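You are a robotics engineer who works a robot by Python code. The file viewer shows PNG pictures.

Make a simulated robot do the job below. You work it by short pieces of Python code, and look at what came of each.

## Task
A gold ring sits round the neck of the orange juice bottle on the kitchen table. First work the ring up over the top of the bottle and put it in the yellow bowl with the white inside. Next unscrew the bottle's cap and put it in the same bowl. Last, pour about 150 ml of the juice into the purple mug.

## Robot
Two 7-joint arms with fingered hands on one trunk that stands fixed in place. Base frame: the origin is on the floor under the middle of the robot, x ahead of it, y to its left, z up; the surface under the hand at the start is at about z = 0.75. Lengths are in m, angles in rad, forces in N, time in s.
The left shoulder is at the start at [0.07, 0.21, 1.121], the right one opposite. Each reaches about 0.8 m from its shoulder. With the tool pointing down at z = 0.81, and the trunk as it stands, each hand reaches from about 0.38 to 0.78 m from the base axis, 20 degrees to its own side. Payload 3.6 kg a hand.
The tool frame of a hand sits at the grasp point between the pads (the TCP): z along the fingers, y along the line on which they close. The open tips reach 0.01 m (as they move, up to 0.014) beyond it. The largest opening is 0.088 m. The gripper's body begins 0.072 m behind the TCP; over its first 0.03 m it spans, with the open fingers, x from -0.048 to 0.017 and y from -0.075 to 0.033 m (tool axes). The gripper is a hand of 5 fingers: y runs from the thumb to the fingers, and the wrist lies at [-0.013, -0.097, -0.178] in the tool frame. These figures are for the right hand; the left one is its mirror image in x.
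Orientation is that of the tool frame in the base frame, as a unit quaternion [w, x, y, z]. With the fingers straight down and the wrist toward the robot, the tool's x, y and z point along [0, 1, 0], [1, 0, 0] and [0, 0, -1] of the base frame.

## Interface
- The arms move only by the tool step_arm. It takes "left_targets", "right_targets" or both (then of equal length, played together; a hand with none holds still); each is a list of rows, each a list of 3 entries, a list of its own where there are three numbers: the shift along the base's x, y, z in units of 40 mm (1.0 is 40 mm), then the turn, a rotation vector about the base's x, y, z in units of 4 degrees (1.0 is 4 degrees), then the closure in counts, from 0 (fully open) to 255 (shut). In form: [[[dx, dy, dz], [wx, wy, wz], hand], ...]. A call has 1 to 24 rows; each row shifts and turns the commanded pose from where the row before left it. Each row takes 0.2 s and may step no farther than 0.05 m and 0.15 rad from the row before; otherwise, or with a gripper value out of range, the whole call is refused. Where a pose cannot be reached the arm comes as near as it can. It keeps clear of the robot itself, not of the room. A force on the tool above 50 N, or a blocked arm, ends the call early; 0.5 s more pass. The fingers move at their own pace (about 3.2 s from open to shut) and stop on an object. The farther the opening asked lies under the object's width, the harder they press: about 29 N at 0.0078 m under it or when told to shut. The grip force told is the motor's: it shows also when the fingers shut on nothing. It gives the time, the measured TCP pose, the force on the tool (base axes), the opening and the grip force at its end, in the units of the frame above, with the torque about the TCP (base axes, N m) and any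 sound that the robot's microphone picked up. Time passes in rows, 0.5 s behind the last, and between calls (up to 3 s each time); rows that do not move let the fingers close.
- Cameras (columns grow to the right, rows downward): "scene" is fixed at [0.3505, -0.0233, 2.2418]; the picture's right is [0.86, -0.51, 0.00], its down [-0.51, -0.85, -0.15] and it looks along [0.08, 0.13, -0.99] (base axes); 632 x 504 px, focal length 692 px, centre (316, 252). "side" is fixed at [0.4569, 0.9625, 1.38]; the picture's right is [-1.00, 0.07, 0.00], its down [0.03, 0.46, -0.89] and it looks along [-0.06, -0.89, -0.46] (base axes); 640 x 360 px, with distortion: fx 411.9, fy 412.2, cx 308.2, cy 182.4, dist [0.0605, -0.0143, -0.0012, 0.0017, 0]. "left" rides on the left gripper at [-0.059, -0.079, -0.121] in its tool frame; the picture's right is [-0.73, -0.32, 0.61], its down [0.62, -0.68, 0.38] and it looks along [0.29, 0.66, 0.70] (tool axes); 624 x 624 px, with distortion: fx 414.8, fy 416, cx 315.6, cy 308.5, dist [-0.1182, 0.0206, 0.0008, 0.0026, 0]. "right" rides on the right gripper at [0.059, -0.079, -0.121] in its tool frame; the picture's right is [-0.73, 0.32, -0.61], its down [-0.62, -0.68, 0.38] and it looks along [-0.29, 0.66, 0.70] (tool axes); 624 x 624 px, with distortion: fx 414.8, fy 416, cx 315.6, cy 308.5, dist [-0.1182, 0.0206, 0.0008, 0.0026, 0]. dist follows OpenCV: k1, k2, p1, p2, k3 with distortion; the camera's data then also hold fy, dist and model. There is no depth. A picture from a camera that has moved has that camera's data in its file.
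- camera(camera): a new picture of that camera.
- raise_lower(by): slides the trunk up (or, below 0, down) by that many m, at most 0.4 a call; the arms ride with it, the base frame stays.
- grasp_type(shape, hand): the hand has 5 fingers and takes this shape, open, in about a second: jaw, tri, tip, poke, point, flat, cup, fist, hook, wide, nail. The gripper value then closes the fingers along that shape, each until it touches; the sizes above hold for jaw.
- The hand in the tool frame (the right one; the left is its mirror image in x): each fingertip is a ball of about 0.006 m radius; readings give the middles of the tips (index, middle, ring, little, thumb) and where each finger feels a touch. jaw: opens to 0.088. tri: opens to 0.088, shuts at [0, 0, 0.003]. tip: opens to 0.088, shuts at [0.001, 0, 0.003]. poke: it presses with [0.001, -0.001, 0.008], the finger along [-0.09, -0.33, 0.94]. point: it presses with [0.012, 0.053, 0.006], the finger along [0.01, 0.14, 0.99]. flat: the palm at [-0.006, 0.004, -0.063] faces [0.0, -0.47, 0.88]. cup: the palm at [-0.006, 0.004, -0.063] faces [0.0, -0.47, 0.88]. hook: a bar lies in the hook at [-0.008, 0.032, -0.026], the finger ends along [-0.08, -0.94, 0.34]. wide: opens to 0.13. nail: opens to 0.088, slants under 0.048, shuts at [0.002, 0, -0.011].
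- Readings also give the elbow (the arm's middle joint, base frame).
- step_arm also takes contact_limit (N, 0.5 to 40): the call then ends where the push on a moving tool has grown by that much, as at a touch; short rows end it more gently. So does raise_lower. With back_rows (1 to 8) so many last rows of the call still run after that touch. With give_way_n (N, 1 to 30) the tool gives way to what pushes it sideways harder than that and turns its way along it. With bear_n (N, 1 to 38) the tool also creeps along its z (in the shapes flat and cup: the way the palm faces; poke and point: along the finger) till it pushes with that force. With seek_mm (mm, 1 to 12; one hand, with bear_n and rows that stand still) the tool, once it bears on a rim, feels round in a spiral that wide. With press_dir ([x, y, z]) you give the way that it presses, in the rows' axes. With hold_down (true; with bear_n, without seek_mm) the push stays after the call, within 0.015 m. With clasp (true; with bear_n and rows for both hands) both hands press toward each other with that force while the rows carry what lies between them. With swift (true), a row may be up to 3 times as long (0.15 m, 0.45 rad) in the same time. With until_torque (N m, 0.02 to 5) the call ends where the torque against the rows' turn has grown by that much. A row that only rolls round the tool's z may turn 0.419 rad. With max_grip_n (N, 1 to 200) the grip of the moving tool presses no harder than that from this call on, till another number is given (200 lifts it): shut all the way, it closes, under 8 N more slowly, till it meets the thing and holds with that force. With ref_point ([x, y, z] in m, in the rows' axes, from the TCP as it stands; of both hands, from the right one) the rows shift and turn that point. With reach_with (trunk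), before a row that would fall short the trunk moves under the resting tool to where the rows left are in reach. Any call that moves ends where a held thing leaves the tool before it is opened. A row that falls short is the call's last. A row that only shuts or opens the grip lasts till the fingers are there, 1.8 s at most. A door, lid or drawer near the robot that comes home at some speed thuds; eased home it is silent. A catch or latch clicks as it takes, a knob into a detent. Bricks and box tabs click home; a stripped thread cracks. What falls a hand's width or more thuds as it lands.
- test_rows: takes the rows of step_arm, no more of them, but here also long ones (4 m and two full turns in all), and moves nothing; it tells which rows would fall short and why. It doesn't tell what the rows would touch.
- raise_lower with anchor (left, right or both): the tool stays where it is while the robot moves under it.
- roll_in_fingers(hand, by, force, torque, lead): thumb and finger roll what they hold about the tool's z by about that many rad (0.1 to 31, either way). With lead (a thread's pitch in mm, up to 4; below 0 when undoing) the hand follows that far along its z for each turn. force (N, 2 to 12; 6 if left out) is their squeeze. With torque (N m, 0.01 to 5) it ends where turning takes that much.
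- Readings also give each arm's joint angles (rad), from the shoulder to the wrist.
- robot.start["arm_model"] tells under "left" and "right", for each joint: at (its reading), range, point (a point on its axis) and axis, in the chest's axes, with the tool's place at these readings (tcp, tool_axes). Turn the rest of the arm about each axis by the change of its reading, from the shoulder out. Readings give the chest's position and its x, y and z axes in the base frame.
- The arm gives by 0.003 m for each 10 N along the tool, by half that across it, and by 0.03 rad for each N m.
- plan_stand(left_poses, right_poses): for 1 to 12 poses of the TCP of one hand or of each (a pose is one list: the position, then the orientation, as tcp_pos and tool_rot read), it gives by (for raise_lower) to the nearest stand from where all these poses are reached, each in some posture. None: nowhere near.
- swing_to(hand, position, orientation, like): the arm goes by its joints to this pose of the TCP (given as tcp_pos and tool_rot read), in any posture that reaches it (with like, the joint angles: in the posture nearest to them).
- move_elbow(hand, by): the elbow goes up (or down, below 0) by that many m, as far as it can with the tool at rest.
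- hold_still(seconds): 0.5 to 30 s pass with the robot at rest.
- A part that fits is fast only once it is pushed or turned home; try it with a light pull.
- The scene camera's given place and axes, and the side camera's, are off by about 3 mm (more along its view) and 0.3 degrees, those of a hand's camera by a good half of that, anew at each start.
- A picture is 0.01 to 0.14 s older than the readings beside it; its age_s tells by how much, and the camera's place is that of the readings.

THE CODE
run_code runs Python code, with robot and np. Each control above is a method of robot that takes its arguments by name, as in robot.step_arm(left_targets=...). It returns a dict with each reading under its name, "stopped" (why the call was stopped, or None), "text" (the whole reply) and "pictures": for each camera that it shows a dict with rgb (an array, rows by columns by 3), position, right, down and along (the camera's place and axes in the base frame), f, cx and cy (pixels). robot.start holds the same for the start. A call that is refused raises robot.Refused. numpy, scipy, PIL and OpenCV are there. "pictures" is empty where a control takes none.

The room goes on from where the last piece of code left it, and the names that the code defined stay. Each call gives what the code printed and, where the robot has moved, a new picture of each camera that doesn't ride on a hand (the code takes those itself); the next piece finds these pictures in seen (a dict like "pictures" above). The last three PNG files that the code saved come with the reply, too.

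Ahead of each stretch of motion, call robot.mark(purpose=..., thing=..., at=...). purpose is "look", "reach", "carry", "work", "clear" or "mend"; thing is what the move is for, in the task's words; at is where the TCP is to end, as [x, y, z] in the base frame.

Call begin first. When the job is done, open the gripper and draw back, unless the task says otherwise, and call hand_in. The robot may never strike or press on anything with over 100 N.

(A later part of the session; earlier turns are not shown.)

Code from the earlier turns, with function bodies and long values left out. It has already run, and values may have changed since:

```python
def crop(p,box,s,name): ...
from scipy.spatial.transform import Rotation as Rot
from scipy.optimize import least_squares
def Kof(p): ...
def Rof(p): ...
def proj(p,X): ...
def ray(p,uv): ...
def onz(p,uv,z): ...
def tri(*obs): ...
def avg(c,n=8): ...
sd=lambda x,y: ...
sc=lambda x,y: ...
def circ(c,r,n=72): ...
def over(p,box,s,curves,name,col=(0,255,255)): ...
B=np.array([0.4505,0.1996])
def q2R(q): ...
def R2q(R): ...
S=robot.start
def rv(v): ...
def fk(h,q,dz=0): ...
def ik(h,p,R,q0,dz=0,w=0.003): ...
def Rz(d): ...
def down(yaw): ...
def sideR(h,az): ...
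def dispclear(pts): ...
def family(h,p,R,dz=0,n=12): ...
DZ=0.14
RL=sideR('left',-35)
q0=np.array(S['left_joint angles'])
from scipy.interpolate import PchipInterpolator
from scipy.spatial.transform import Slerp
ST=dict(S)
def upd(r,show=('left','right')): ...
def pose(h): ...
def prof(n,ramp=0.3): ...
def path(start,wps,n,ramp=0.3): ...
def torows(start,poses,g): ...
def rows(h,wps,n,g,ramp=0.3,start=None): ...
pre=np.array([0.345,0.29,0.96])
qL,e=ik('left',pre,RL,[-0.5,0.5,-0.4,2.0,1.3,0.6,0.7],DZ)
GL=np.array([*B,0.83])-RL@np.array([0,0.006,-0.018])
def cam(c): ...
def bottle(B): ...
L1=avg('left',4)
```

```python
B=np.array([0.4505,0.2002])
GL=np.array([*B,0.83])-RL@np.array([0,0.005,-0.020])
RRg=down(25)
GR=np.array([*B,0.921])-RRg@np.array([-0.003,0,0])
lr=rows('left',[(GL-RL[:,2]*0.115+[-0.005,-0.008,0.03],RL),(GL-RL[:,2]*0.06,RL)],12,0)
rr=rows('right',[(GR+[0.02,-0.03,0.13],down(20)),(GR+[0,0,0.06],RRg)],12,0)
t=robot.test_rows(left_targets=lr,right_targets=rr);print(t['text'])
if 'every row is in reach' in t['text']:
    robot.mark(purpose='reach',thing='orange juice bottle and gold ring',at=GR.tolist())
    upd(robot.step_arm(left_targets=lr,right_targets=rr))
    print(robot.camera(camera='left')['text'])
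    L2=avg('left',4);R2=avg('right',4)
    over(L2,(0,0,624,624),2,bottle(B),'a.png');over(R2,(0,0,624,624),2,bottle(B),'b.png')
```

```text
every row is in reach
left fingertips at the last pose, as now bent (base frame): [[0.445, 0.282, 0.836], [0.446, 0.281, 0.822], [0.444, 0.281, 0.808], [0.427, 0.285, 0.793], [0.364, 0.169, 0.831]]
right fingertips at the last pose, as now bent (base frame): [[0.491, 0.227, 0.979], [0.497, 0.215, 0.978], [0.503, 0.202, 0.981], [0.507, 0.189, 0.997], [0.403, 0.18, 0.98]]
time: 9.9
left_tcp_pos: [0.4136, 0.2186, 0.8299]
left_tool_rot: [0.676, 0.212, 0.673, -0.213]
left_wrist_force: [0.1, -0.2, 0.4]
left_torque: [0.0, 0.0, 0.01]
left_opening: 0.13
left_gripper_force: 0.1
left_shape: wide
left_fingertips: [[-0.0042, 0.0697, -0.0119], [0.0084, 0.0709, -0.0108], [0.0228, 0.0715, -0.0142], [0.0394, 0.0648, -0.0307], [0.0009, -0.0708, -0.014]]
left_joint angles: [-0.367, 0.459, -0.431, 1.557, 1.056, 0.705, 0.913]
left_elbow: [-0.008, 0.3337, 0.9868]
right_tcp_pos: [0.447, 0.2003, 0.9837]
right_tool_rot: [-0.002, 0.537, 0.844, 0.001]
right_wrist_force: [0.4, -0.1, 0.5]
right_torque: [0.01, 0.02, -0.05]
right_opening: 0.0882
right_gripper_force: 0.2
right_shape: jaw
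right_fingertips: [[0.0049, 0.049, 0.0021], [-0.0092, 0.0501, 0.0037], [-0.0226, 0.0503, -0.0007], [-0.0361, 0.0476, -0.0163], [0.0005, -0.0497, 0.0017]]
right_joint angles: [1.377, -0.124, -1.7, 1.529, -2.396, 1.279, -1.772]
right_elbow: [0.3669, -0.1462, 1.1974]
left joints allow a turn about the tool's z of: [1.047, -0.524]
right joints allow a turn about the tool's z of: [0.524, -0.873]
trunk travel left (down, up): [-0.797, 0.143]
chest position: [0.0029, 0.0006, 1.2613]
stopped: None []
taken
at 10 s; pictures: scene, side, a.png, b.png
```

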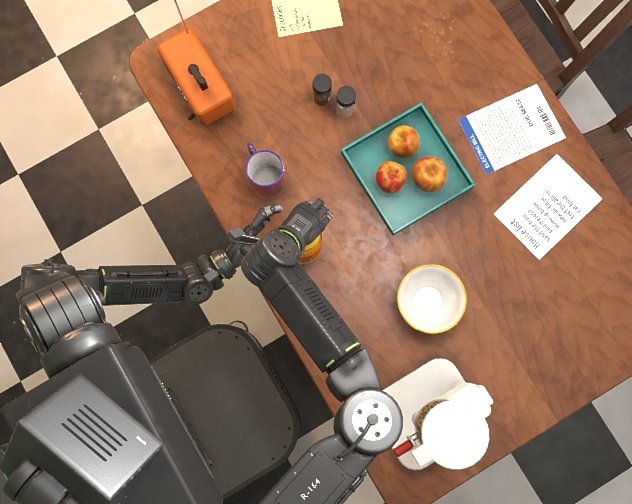

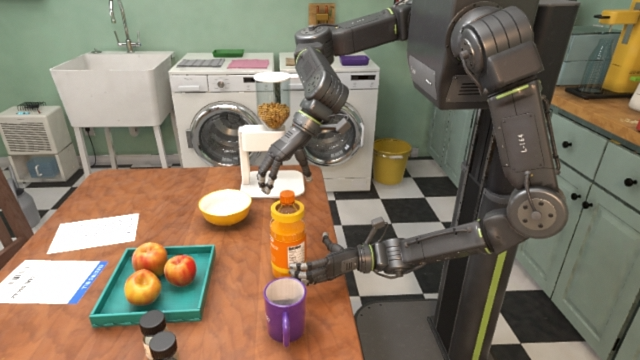

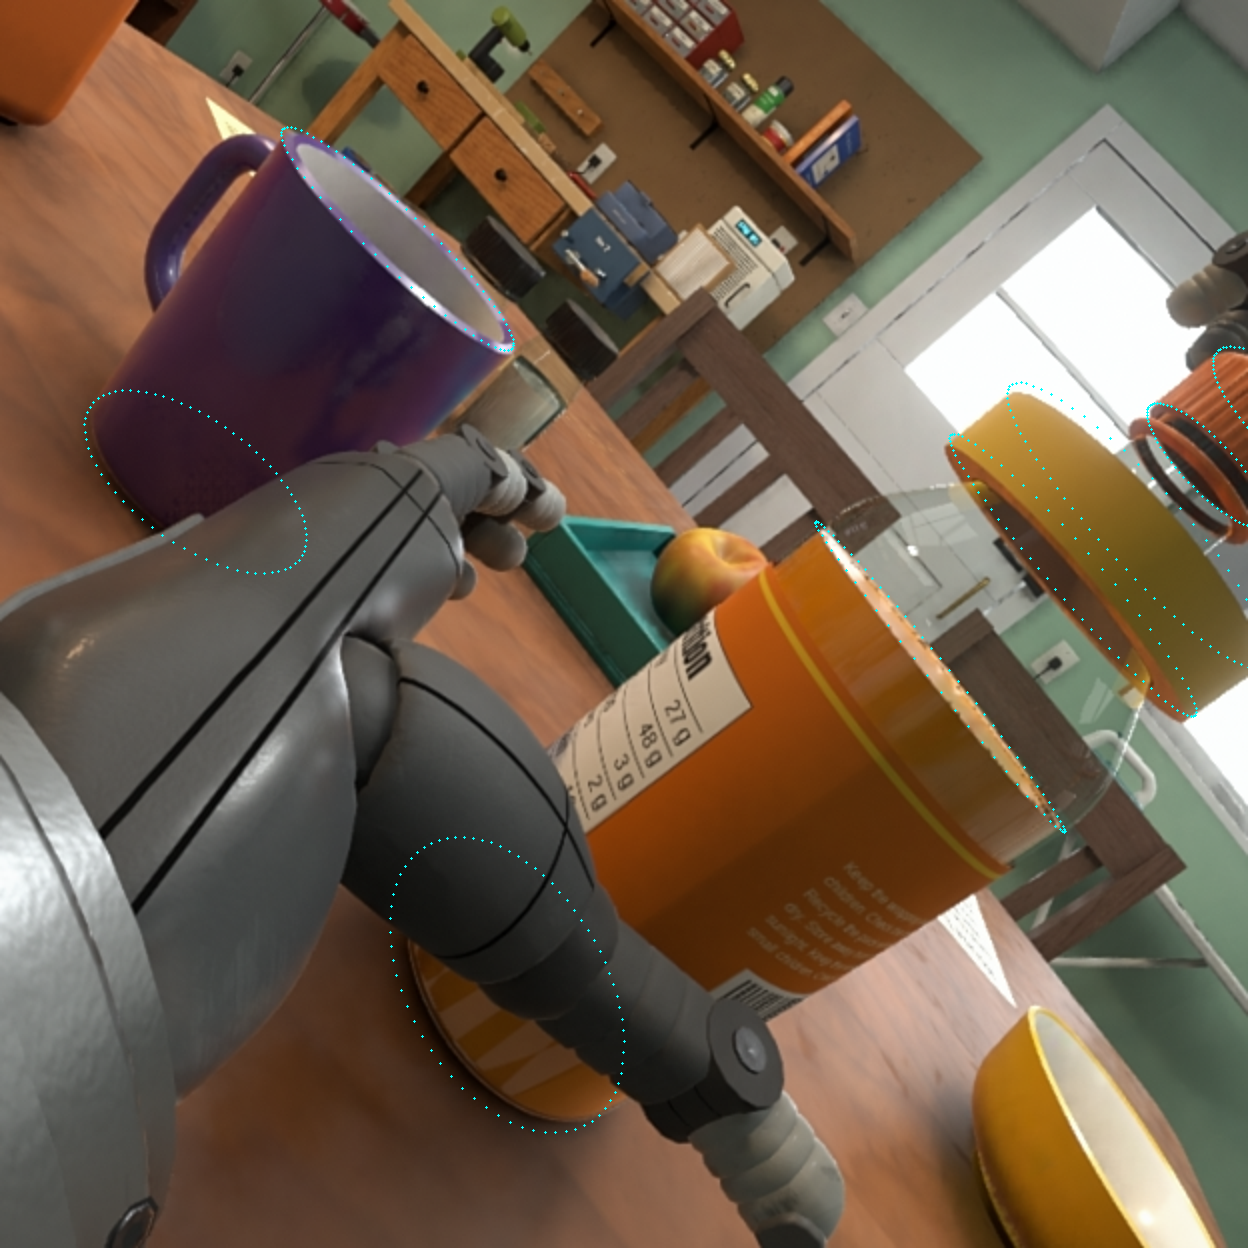

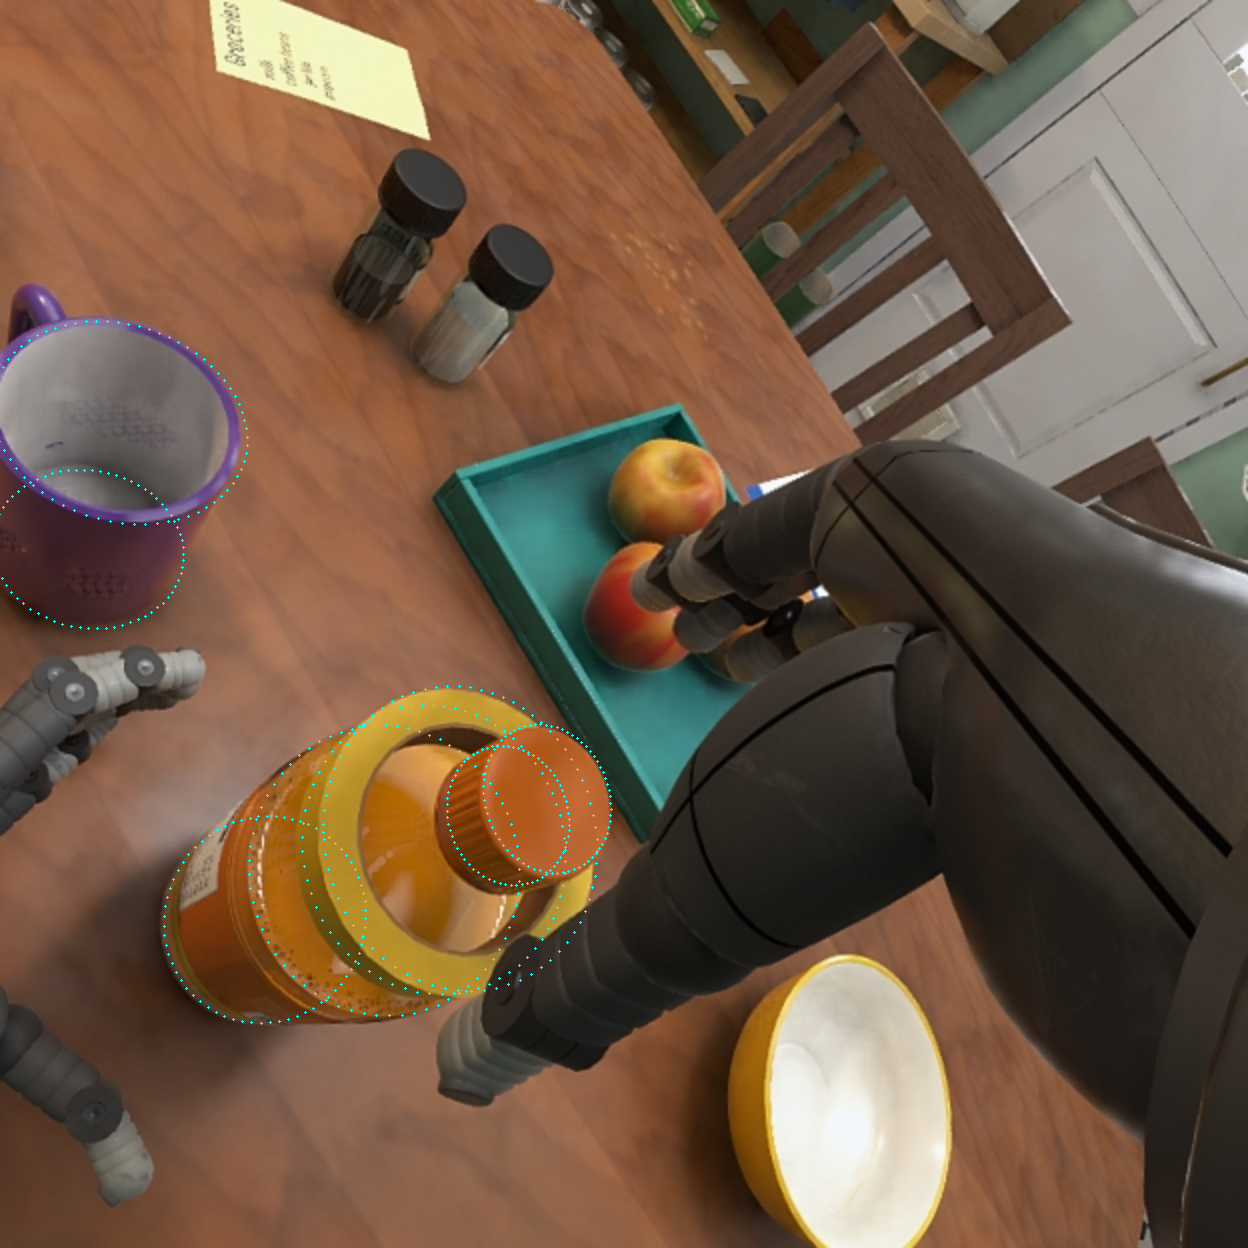

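```python
SC2=avg('scene',4)
GL=np.array([*B,0.83])-RL@np.array([0,0.004,-0.017])
GR=np.array([*B,0.921])-RRg@np.array([-0.003,0,0])
lr=rows('left',[(GL,RL)],7,[0,0,0,10,25,35,45])
rr=rows('right',[(GR,RRg)],7,0)
Z=lambda g:[[0,0,0],[0,0,0],g]
lr+=[Z(255)];rr+=[Z(0)]
t=robot.test_rows(left_targets=lr,right_targets=rr);print(t['text'],GL,GR)
if 'every row is in reach' in t['text']:
    upd(robot.step_arm(left_targets=lr,right_targets=rr))
    L3=avg('left',4);R3=avg('right',4)
    over(L3,(0,0,624,624),2,bottle(B),'a.png');over(R3,(0,0,624,624),2,bottle(B),'b.png')
```

```text
every row is in reach
left fingertips at the last pose, as now bent (base frame): [[0.493, 0.252, 0.836], [0.494, 0.252, 0.822], [0.492, 0.254, 0.808], [0.474, 0.259, 0.792], [0.411, 0.137, 0.831]]
right fingertips at the last pose, as now bent (base frame): [[0.493, 0.229, 0.917], [0.5, 0.217, 0.916], [0.506, 0.204, 0.919], [0.509, 0.192, 0.935], [0.405, 0.183, 0.918]] [0.4621 0.1872 0.83  ] [0.4492 0.2029 0.921 ]
time: 13.4
left_tcp_pos: [0.4621, 0.1875, 0.831]
left_tool_rot: [0.675, 0.212, 0.674, -0.213]
left_wrist_force: [0.3, 2.6, -0.4]
left_torque: [0.04, 0.05, -0.01]
left_opening: 0.0918
left_gripper_force: 7.3
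left_shape: wide
left_fingertips: [[-0.0046, 0.0482, 0.002], [0.0085, 0.0481, 0.0035], [0.0235, 0.0453, 0.0002], [0.0363, 0.0562, -0.0227], [0.0009, -0.0502, 0.0009]]
left_touch: [[-0.0062, 0.0317, -0.0336], -, -, -, [-0.0027, -0.0394, -0.0293]]
left_joint angles: [-0.236, 0.354, -0.44, 1.48, 1.068, 0.63, 0.84]
left_elbow: [0.0302, 0.3028, 0.9716]
right_tcp_pos: [0.4511, 0.2032, 0.9188]
right_tool_rot: [-0.001, 0.537, 0.844, 0.001]
right_wrist_force: [-0.1, 0.7, 0.2]
right_torque: [0.01, -0.02, 0.01]
right_opening: 0.0882
right_gripper_force: 0.0
right_shape: jaw
right_fingertips: [[0.0049, 0.049, 0.0021], [-0.0092, 0.0501, 0.0037], [-0.0226, 0.0503, -0.0007], [-0.0361, 0.0476, -0.0163], [0.0005, -0.0497, 0.0017]]
right_joint angles: [1.199, -0.141, -1.714, 1.405, -2.555, 1.211, -1.817]
right_elbow: [0.3478, -0.1374, 1.1461]
left joints allow a turn about the tool's z of: [1.047, -0.349]
right joints allow a turn about the tool's z of: [0.524, -0.873]
trunk travel left (down, up): [-0.797, 0.143]
chest position: [0.0033, 0.0018, 1.2611]
stopped: None []
at 13 s; pictures: scene, side, a.png, b.png
```

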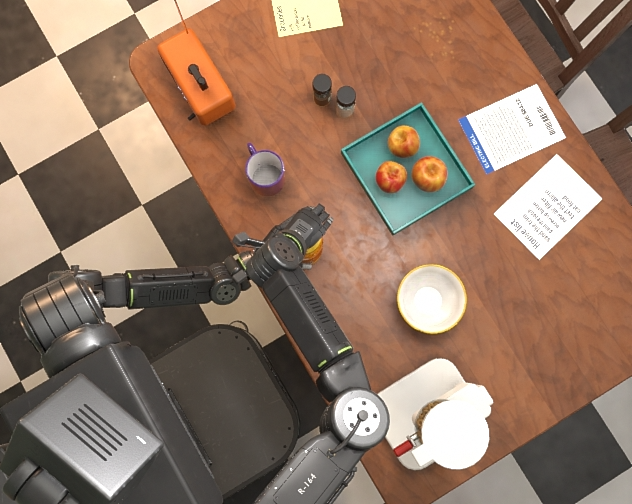

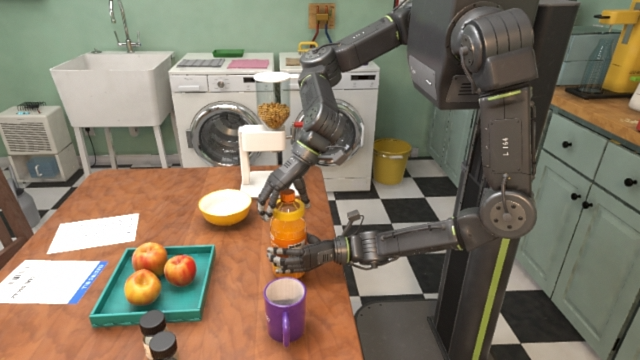

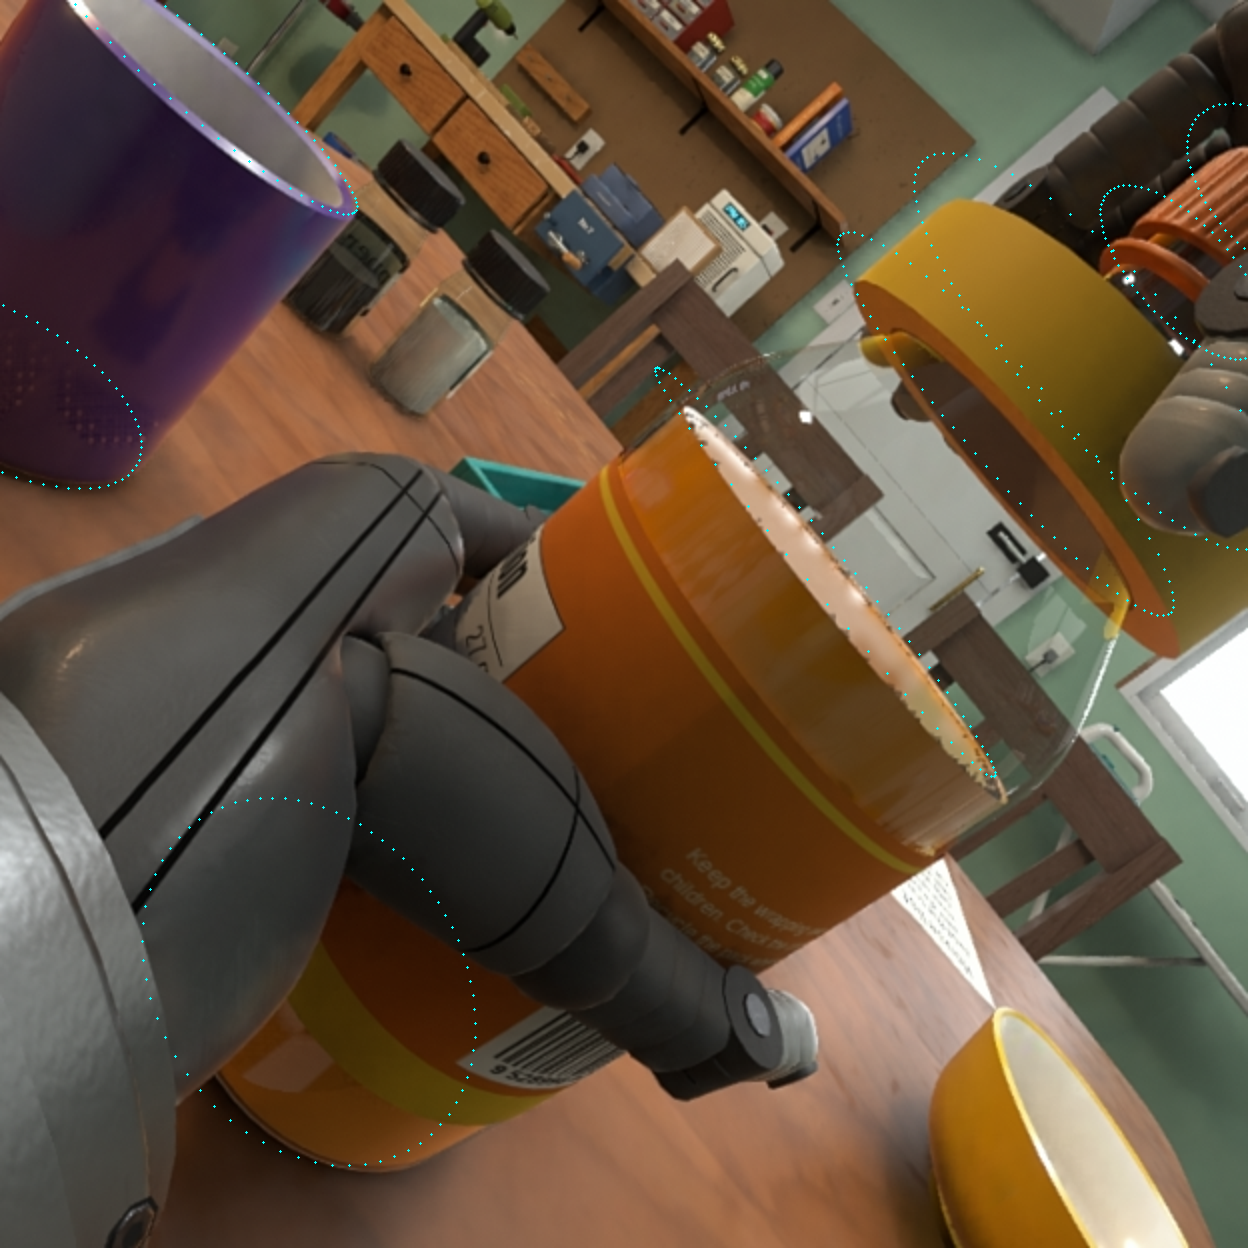

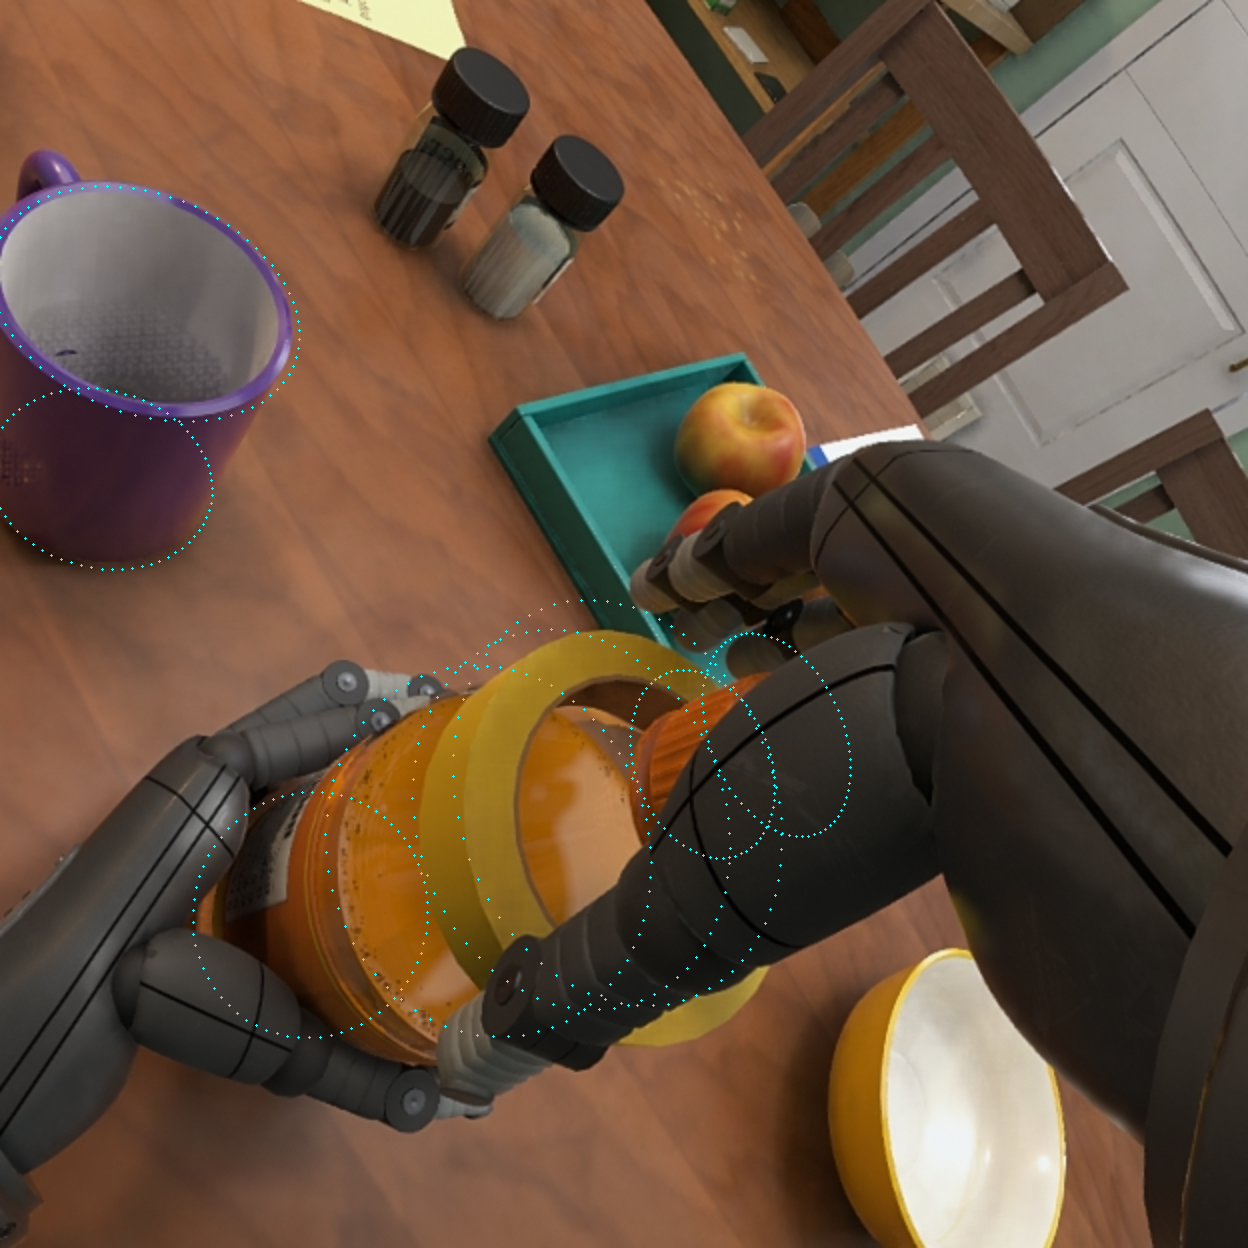

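```python
L3=avg('left',4);R3=avg('right',4)
def fitc(obs,x0,free=(0,1)):
    x0=np.array(x0,float)
    def f(v):
        x=x0.copy();x[list(free)]=v;out=[]
        for p,uvs in obs:
            c=proj(p,circ(x[:3],x[3],1440))
            for uv in uvs: out.append(np.linalg.norm(c-uv,axis=1).min())
        return out
    s=least_squares(f,x0[list(free)],diff_step=1e-4,x_scale=1e-3);x=x0.copy();x[list(free)]=s.x;return x,np.round(s.fun,1)
h2=lambda L:[((x+.5)/2-.5,(y+.5)/2-.5) for x,y in L]
x,e=fitc([(R3,h2([(600,630),(500,675),(464,790),(480,900),(655,1044),(740,1005),(690,662)]))],[*B,0.924,0.036],(0,1,3));print(x,e)
B2=x[:2]
def bottle(B): return [circ([*B,0.960],0.0155),circ([*B,0.944],0.0155),circ([*B,0.924],0.036),circ([*B,0.910],0.036),circ([*B,0.752],0.038),circ([*B,0.879],0.0385)]
over(L3,(0,0,624,624),2,bottle(B2),'a.png');over(R3,(0,0,624,624),2,bottle(B2),'b.png')
print('bowl',fitc([(R3,h2([(955,950),(900,985),(882,1070),(905,1180),(1066,1140),(1040,1030),(1000,975)])),(R2,h2([(845,956),(790,995),(766,1090),(790,1200),(951,1120),(925,1020),(935,1215)])),(L2,h2([(1037,1007),(1030,1050),(1075,1160),(1140,1110),(1205,1225)]))],[0.62,-0.04,0.80,0.072],(0,1,2,3)))
```

```text
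[0.45   0.1942 0.924  0.0366] [0.4 1.4 1.1 0.4 0.6 0.3 0.3]
bowl (array([ 0.6213, -0.0401,  0.806 ,  0.0716]), array([1. , 2.4, 1. , 4.7, 0.5, 0.1, 2.3, 1. , 0.3, 0.4, 0.1, 0.1, 1.2, 0.9, 0.7, 2. , 4.9, 4.9, 3.1]))
at 13 s; pictures: a.png, b.png
```

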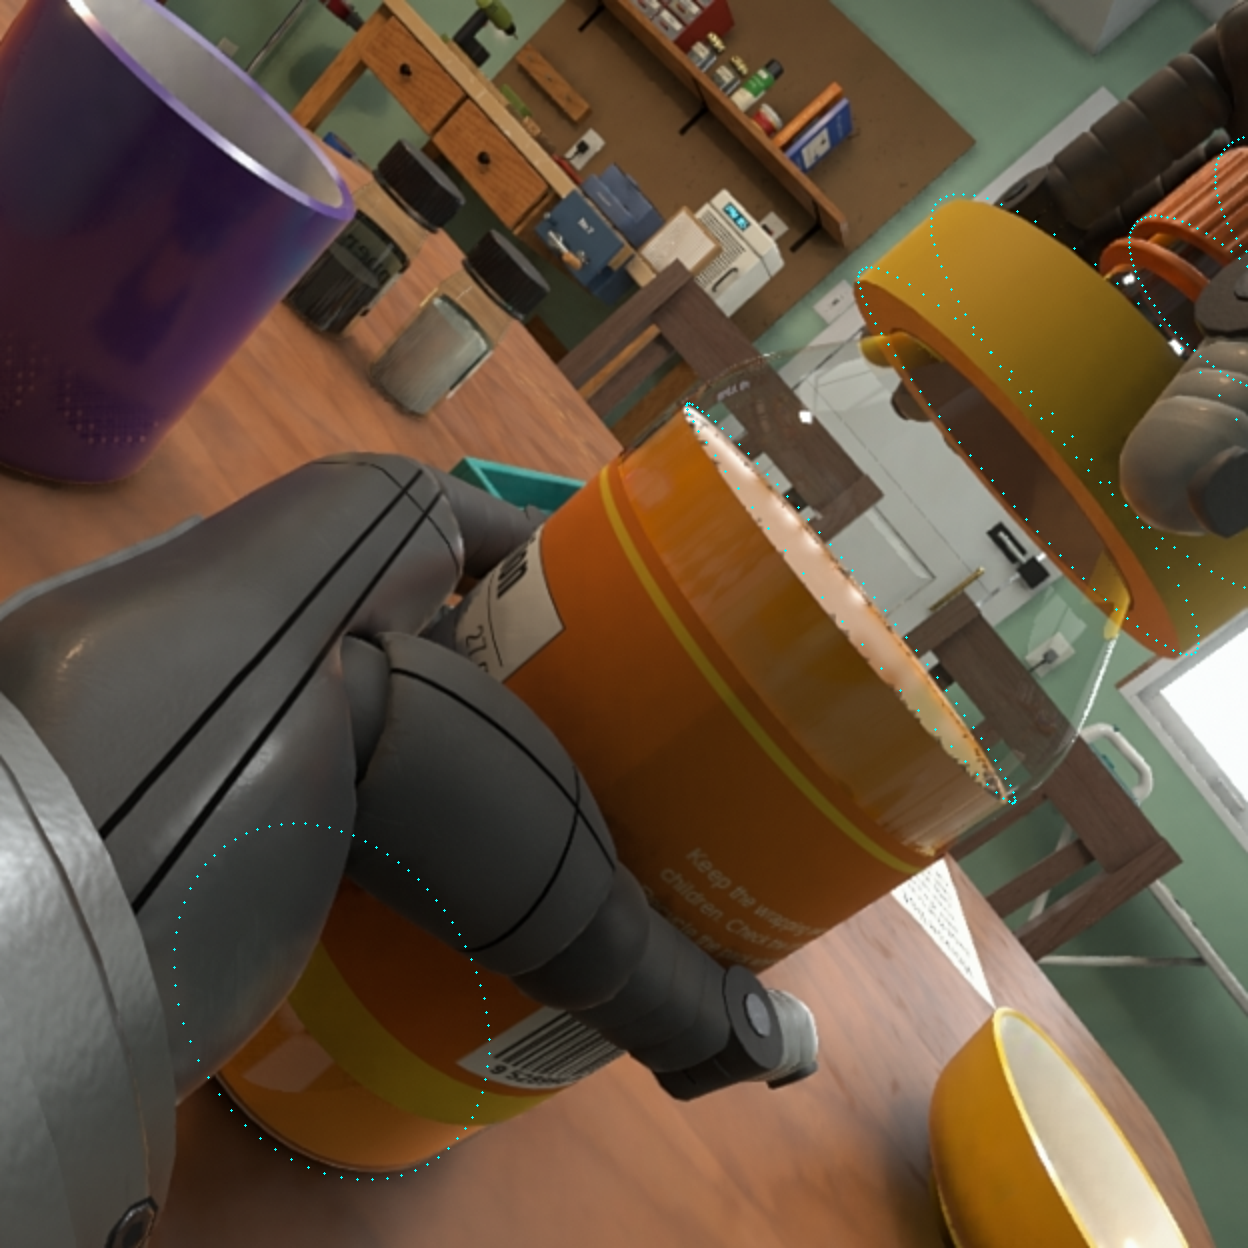

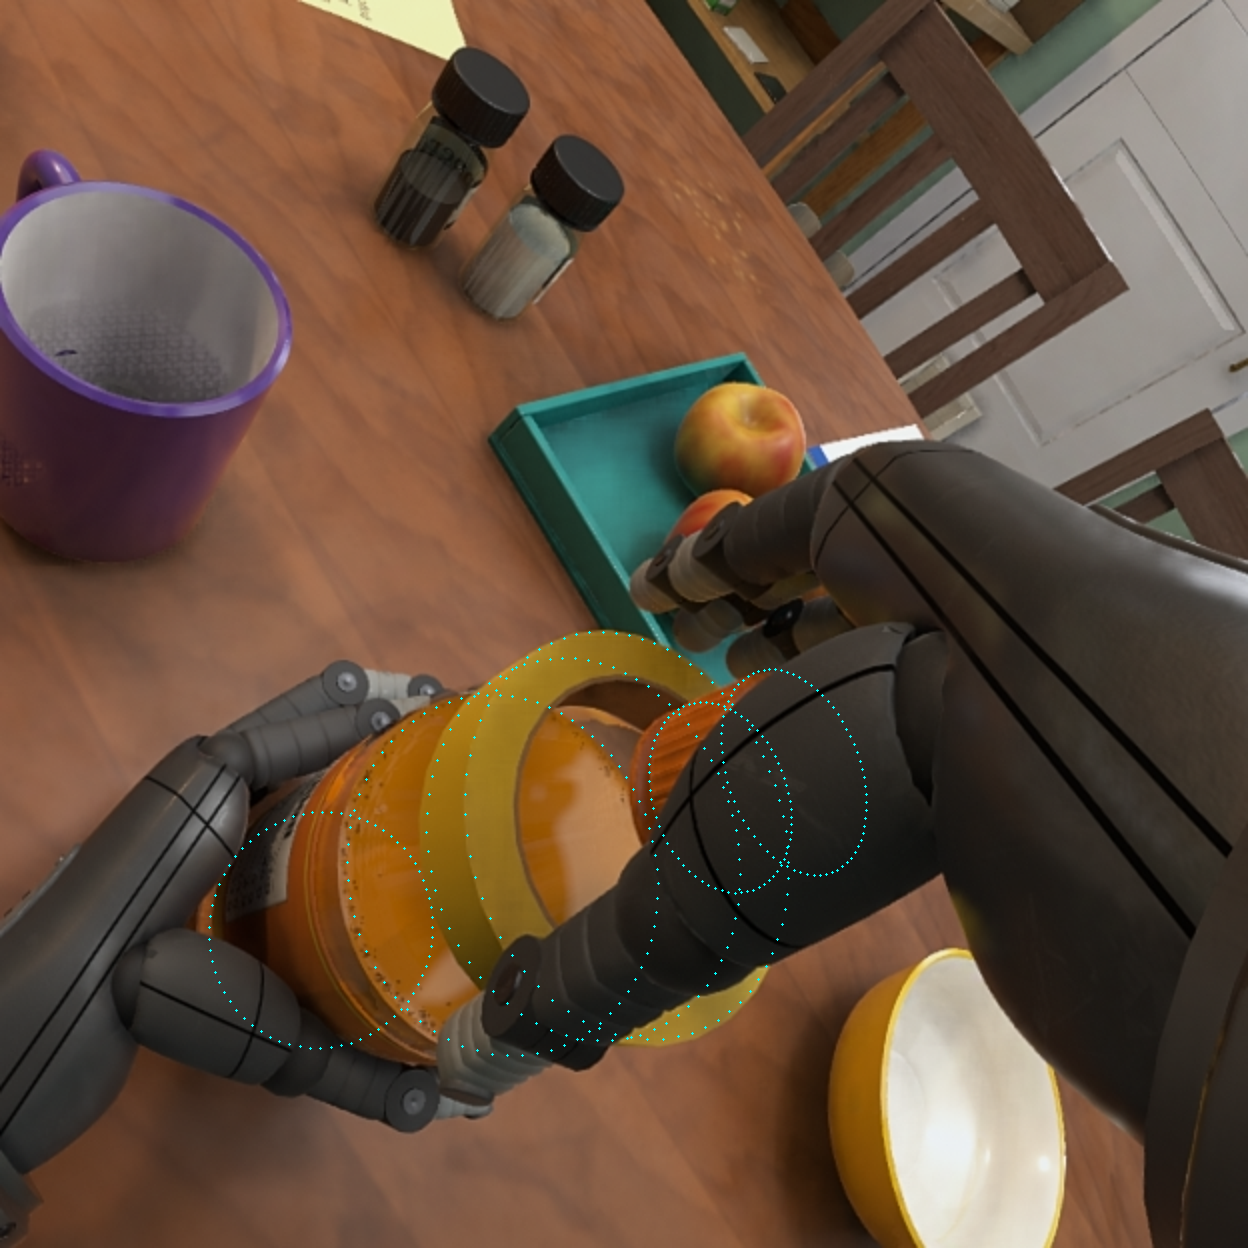

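```python
B=np.array([0.450,0.1947])
GR=np.array([*B,0.921])-RRg@np.array([-0.003,0,0])
robot.mark(purpose='reach',thing='gold ring',at=GR.tolist())
rr=rows('right',[(GR,RRg)],2,[0,15])+[Z(255),Z(255)]
upd(robot.step_arm(right_targets=rr,max_grip_n=10))
L4=avg('left',2);R4=avg('right',2)
over(L4,(0,0,624,624),1.5,bottle(B),'a.png');over(R4,(0,0,624,624),1.5,bottle(B),'b.png')
```

```text
time: 16.0
left_tcp_pos: [0.4616, 0.1882, 0.8309]
left_tool_rot: [0.675, 0.211, 0.674, -0.215]
left_wrist_force: [-1.1, -0.6, -0.1]
left_mean force: [-1.09, -0.76, 0.0]
left_torque: [-0.1, 0.03, -0.03]
left_opening: 0.0722
left_gripper_force: 27.4
left_shape: wide
left_fingertips: [[-0.0052, 0.0461, 0.0036], [0.0083, 0.04, 0.0037], [0.0227, 0.0405, -0.0003], [0.0363, 0.0525, -0.0194], [0.0008, -0.0437, 0.002]]
left_touch: [[-0.0053, 0.0395, -0.0174], [0.009, 0.0357, 0.0026], [0.0235, 0.036, 0.0009], -, [-0.0007, -0.037, -0.0253]]
left_joint angles: [-0.236, 0.354, -0.44, 1.478, 1.07, 0.63, 0.841]
left_elbow: [0.0302, 0.3028, 0.9716]
right_tcp_pos: [0.4484, 0.1975, 0.9212]
right_tool_rot: [0.004, 0.537, 0.843, 0.0]
right_wrist_force: [-0.4, -0.7, -0.5]
right_mean force: [-0.69, -0.13, 0.35]
right_torque: [0.02, 0.01, 0.02]
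right_opening: 0.0645
right_gripper_force: 10.6
right_shape: jaw
right_fingertips: [[0.0048, 0.039, 0.0032], [-0.011, 0.0399, 0.0024], [-0.023, 0.0359, 0.0004], [-0.0365, 0.0361, -0.0103], [0.0005, -0.0377, 0.0033]]
right_touch: [[0.0043, 0.0334, 0.0024], [-0.0083, 0.0357, 0.0027], [-0.0212, 0.0296, -0.0001], -, [-0.0013, -0.0344, 0.003]]
right_joint angles: [1.206, -0.124, -1.717, 1.443, -2.56, 1.23, -1.805]
right_elbow: [0.3496, -0.1447, 1.1505]
right joints allow a turn about the tool's z of: [0.524, -0.873]
trunk travel left (down, up): [-0.797, 0.143]
chest position: [0.0031, 0.0013, 1.261]
stopped: None []
at 16 s; pictures: scene, side, a.png, b.png
```

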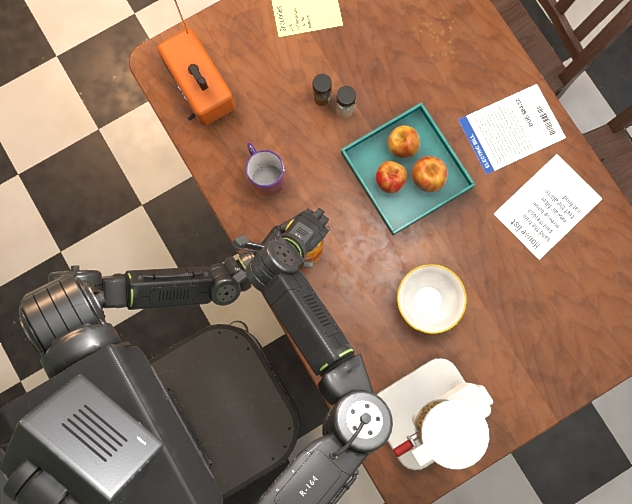

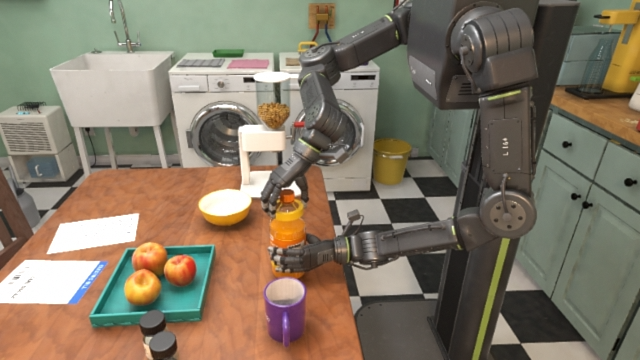

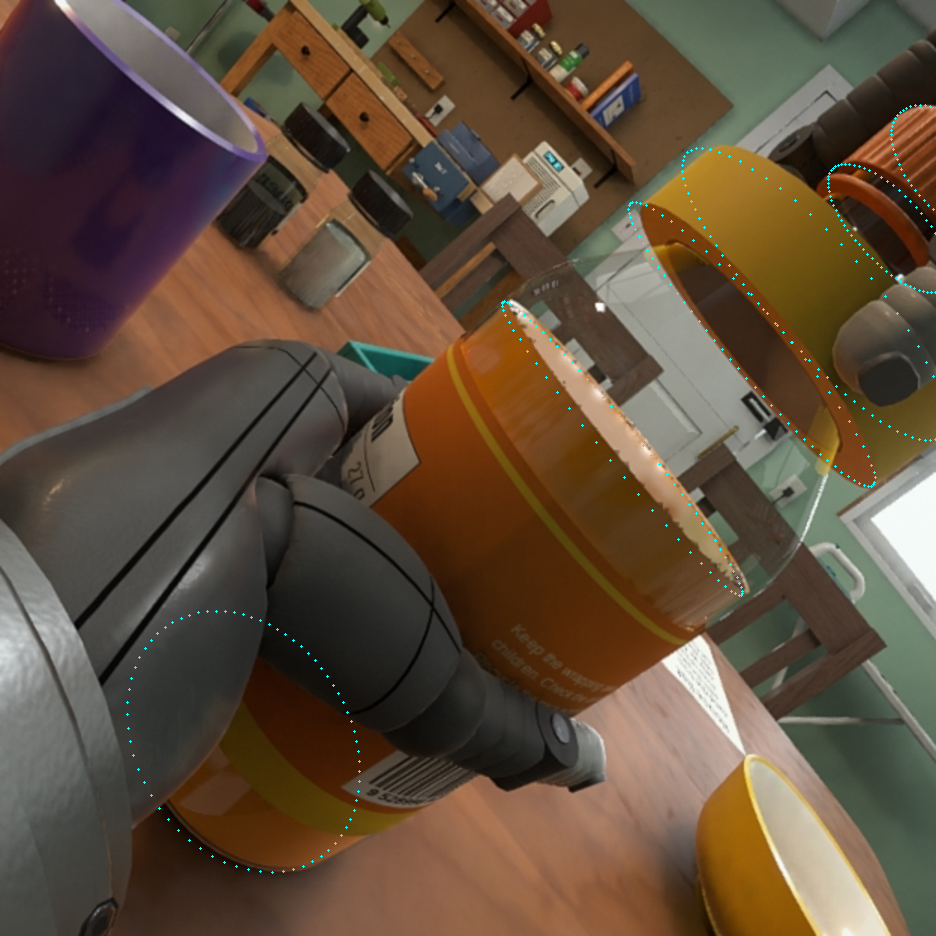

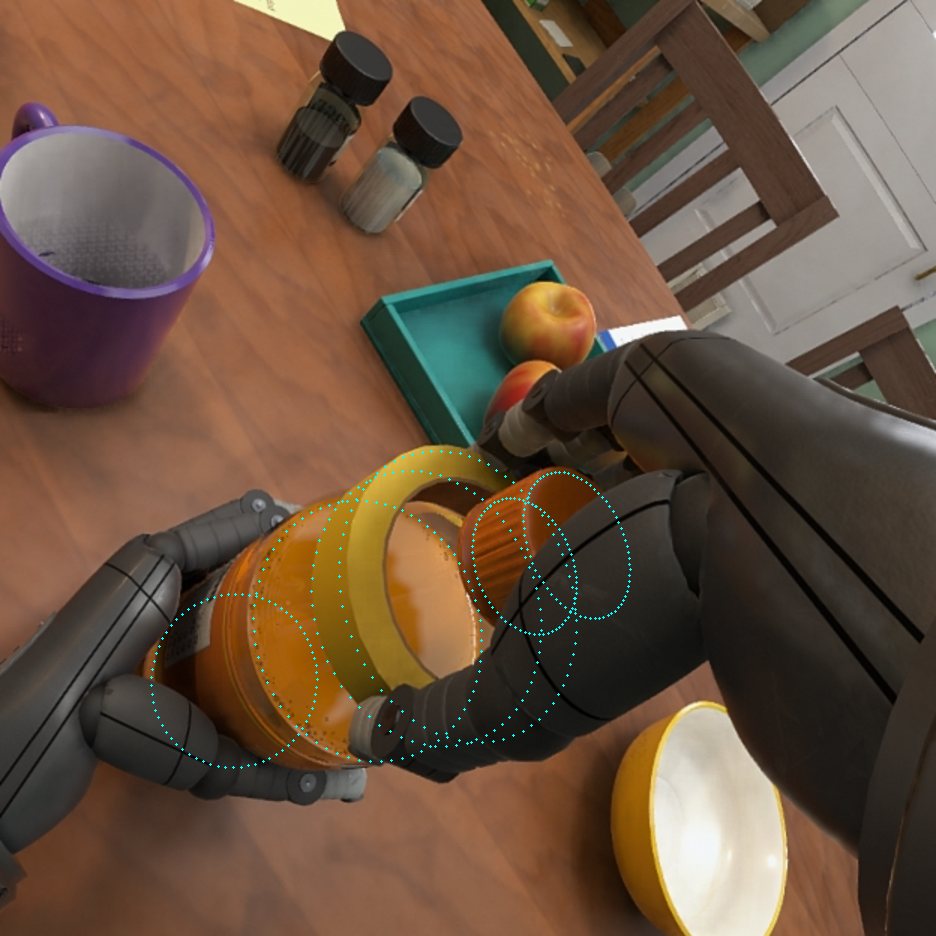

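```python
BW=np.array([0.621,-0.039])
RB=down(-27)
PB=np.array([*BW,0])-RB@np.array([-0.003,0,0])
p0,R0=pose('right')
robot.mark(purpose='carry',thing='gold ring',at=(PB+[0,0,0.778]).tolist())
rr=rows('right',[(p0+[0,0,0.04],RRg),(p0+[0,0,0.07],RRg),(p0+[0.035,-0.045,0.092],down(17)),(PB+[-0.03,0.045,0.98],down(-12)),(PB+[0,0,0.92],down(-24))],20,255,ramp=0.4)
t=robot.test_rows(right_targets=rr+[[[0,0,-0.145/0.04],[0,0,-0.75],255]]);print(t['text'])
if 'every row is in reach' in t['text']:
    upd(robot.step_arm(right_targets=rr))
    L5=avg('left',4);R5=avg('right',4);SD5=avg('side',4)
    bowl=[circ([*BW,0.806],0.0716),circ([*BW,0.757],0.029)]
    over(L5,(0,0,624,624),2,bottle(B),'a.png');over(R5,(0,0,624,624),2,bowl,'b.png',(0,0,255))
    print(dispclear(fk('right',ST['right_joint angles'],DZ)[2]))
```

```text
every row is in reach
right fingertips at the last pose, as now bent (base frame): [[0.658, -0.049, 0.772], [0.653, -0.063, 0.772], [0.643, -0.072, 0.775], [0.638, -0.084, 0.785], [0.588, -0.018, 0.772]]
time: 20.4
left_tcp_pos: [0.4617, 0.1881, 0.831]
left_tool_rot: [0.675, 0.211, 0.674, -0.215]
left_wrist_force: [-0.7, 0.7, -0.7]
left_torque: [-0.07, 0.05, 0.0]
left_opening: 0.0704
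left_gripper_force: 29.1
left_shape: wide
left_fingertips: [[-0.0054, 0.0442, 0.0031], [0.0083, 0.04, 0.0037], [0.0227, 0.0405, -0.0003], [0.0355, 0.0477, -0.0158], [0.0, -0.0432, 0.0028]]
left_touch: [[-0.0061, 0.0394, -0.0177], [0.0092, 0.0352, 0.0026], [0.0225, 0.0359, -0.0002], [0.0376, 0.0321, -0.0363], [-0.0006, -0.0373, -0.0256]]
left_joint angles: [-0.237, 0.354, -0.438, 1.482, 1.07, 0.63, 0.84]
left_elbow: [0.0258, 0.3059, 0.9724]
right_tcp_pos: [0.6212, -0.036, 0.9198]
right_tool_rot: [-0.001, 0.838, 0.545, -0.001]
right_wrist_force: [-0.4, -0.7, 0.0]
right_torque: [-0.02, 0.02, 0.0]
right_opening: 0.0655
right_gripper_force: 9.7
right_shape: jaw
right_fingertips: [[0.0051, 0.038, 0.0036], [-0.0089, 0.0398, 0.0027], [-0.023, 0.0359, 0.0004], [-0.0365, 0.0361, -0.0103], [0.0005, -0.0377, 0.0033]]
right_touch: [[0.004, 0.034, 0.0041], [-0.0081, 0.0359, 0.0033], [-0.0216, 0.0314, 0.0005], -, [-0.0026, -0.0343, 0.0027]]
right_joint angles: [1.442, 0.161, -1.923, 1.22, -2.26, 1.216, -1.382]
right_elbow: [0.3713, -0.2327, 1.2119]
right joints allow a turn about the tool's z of: [0.698, -1.047]
trunk travel left (down, up): [-0.797, 0.143]
chest position: [0.0028, 0.0002, 1.2611]
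stopped: None []
0.03167284016601443
at 20 s; pictures: scene, side, a.png, b.png
```

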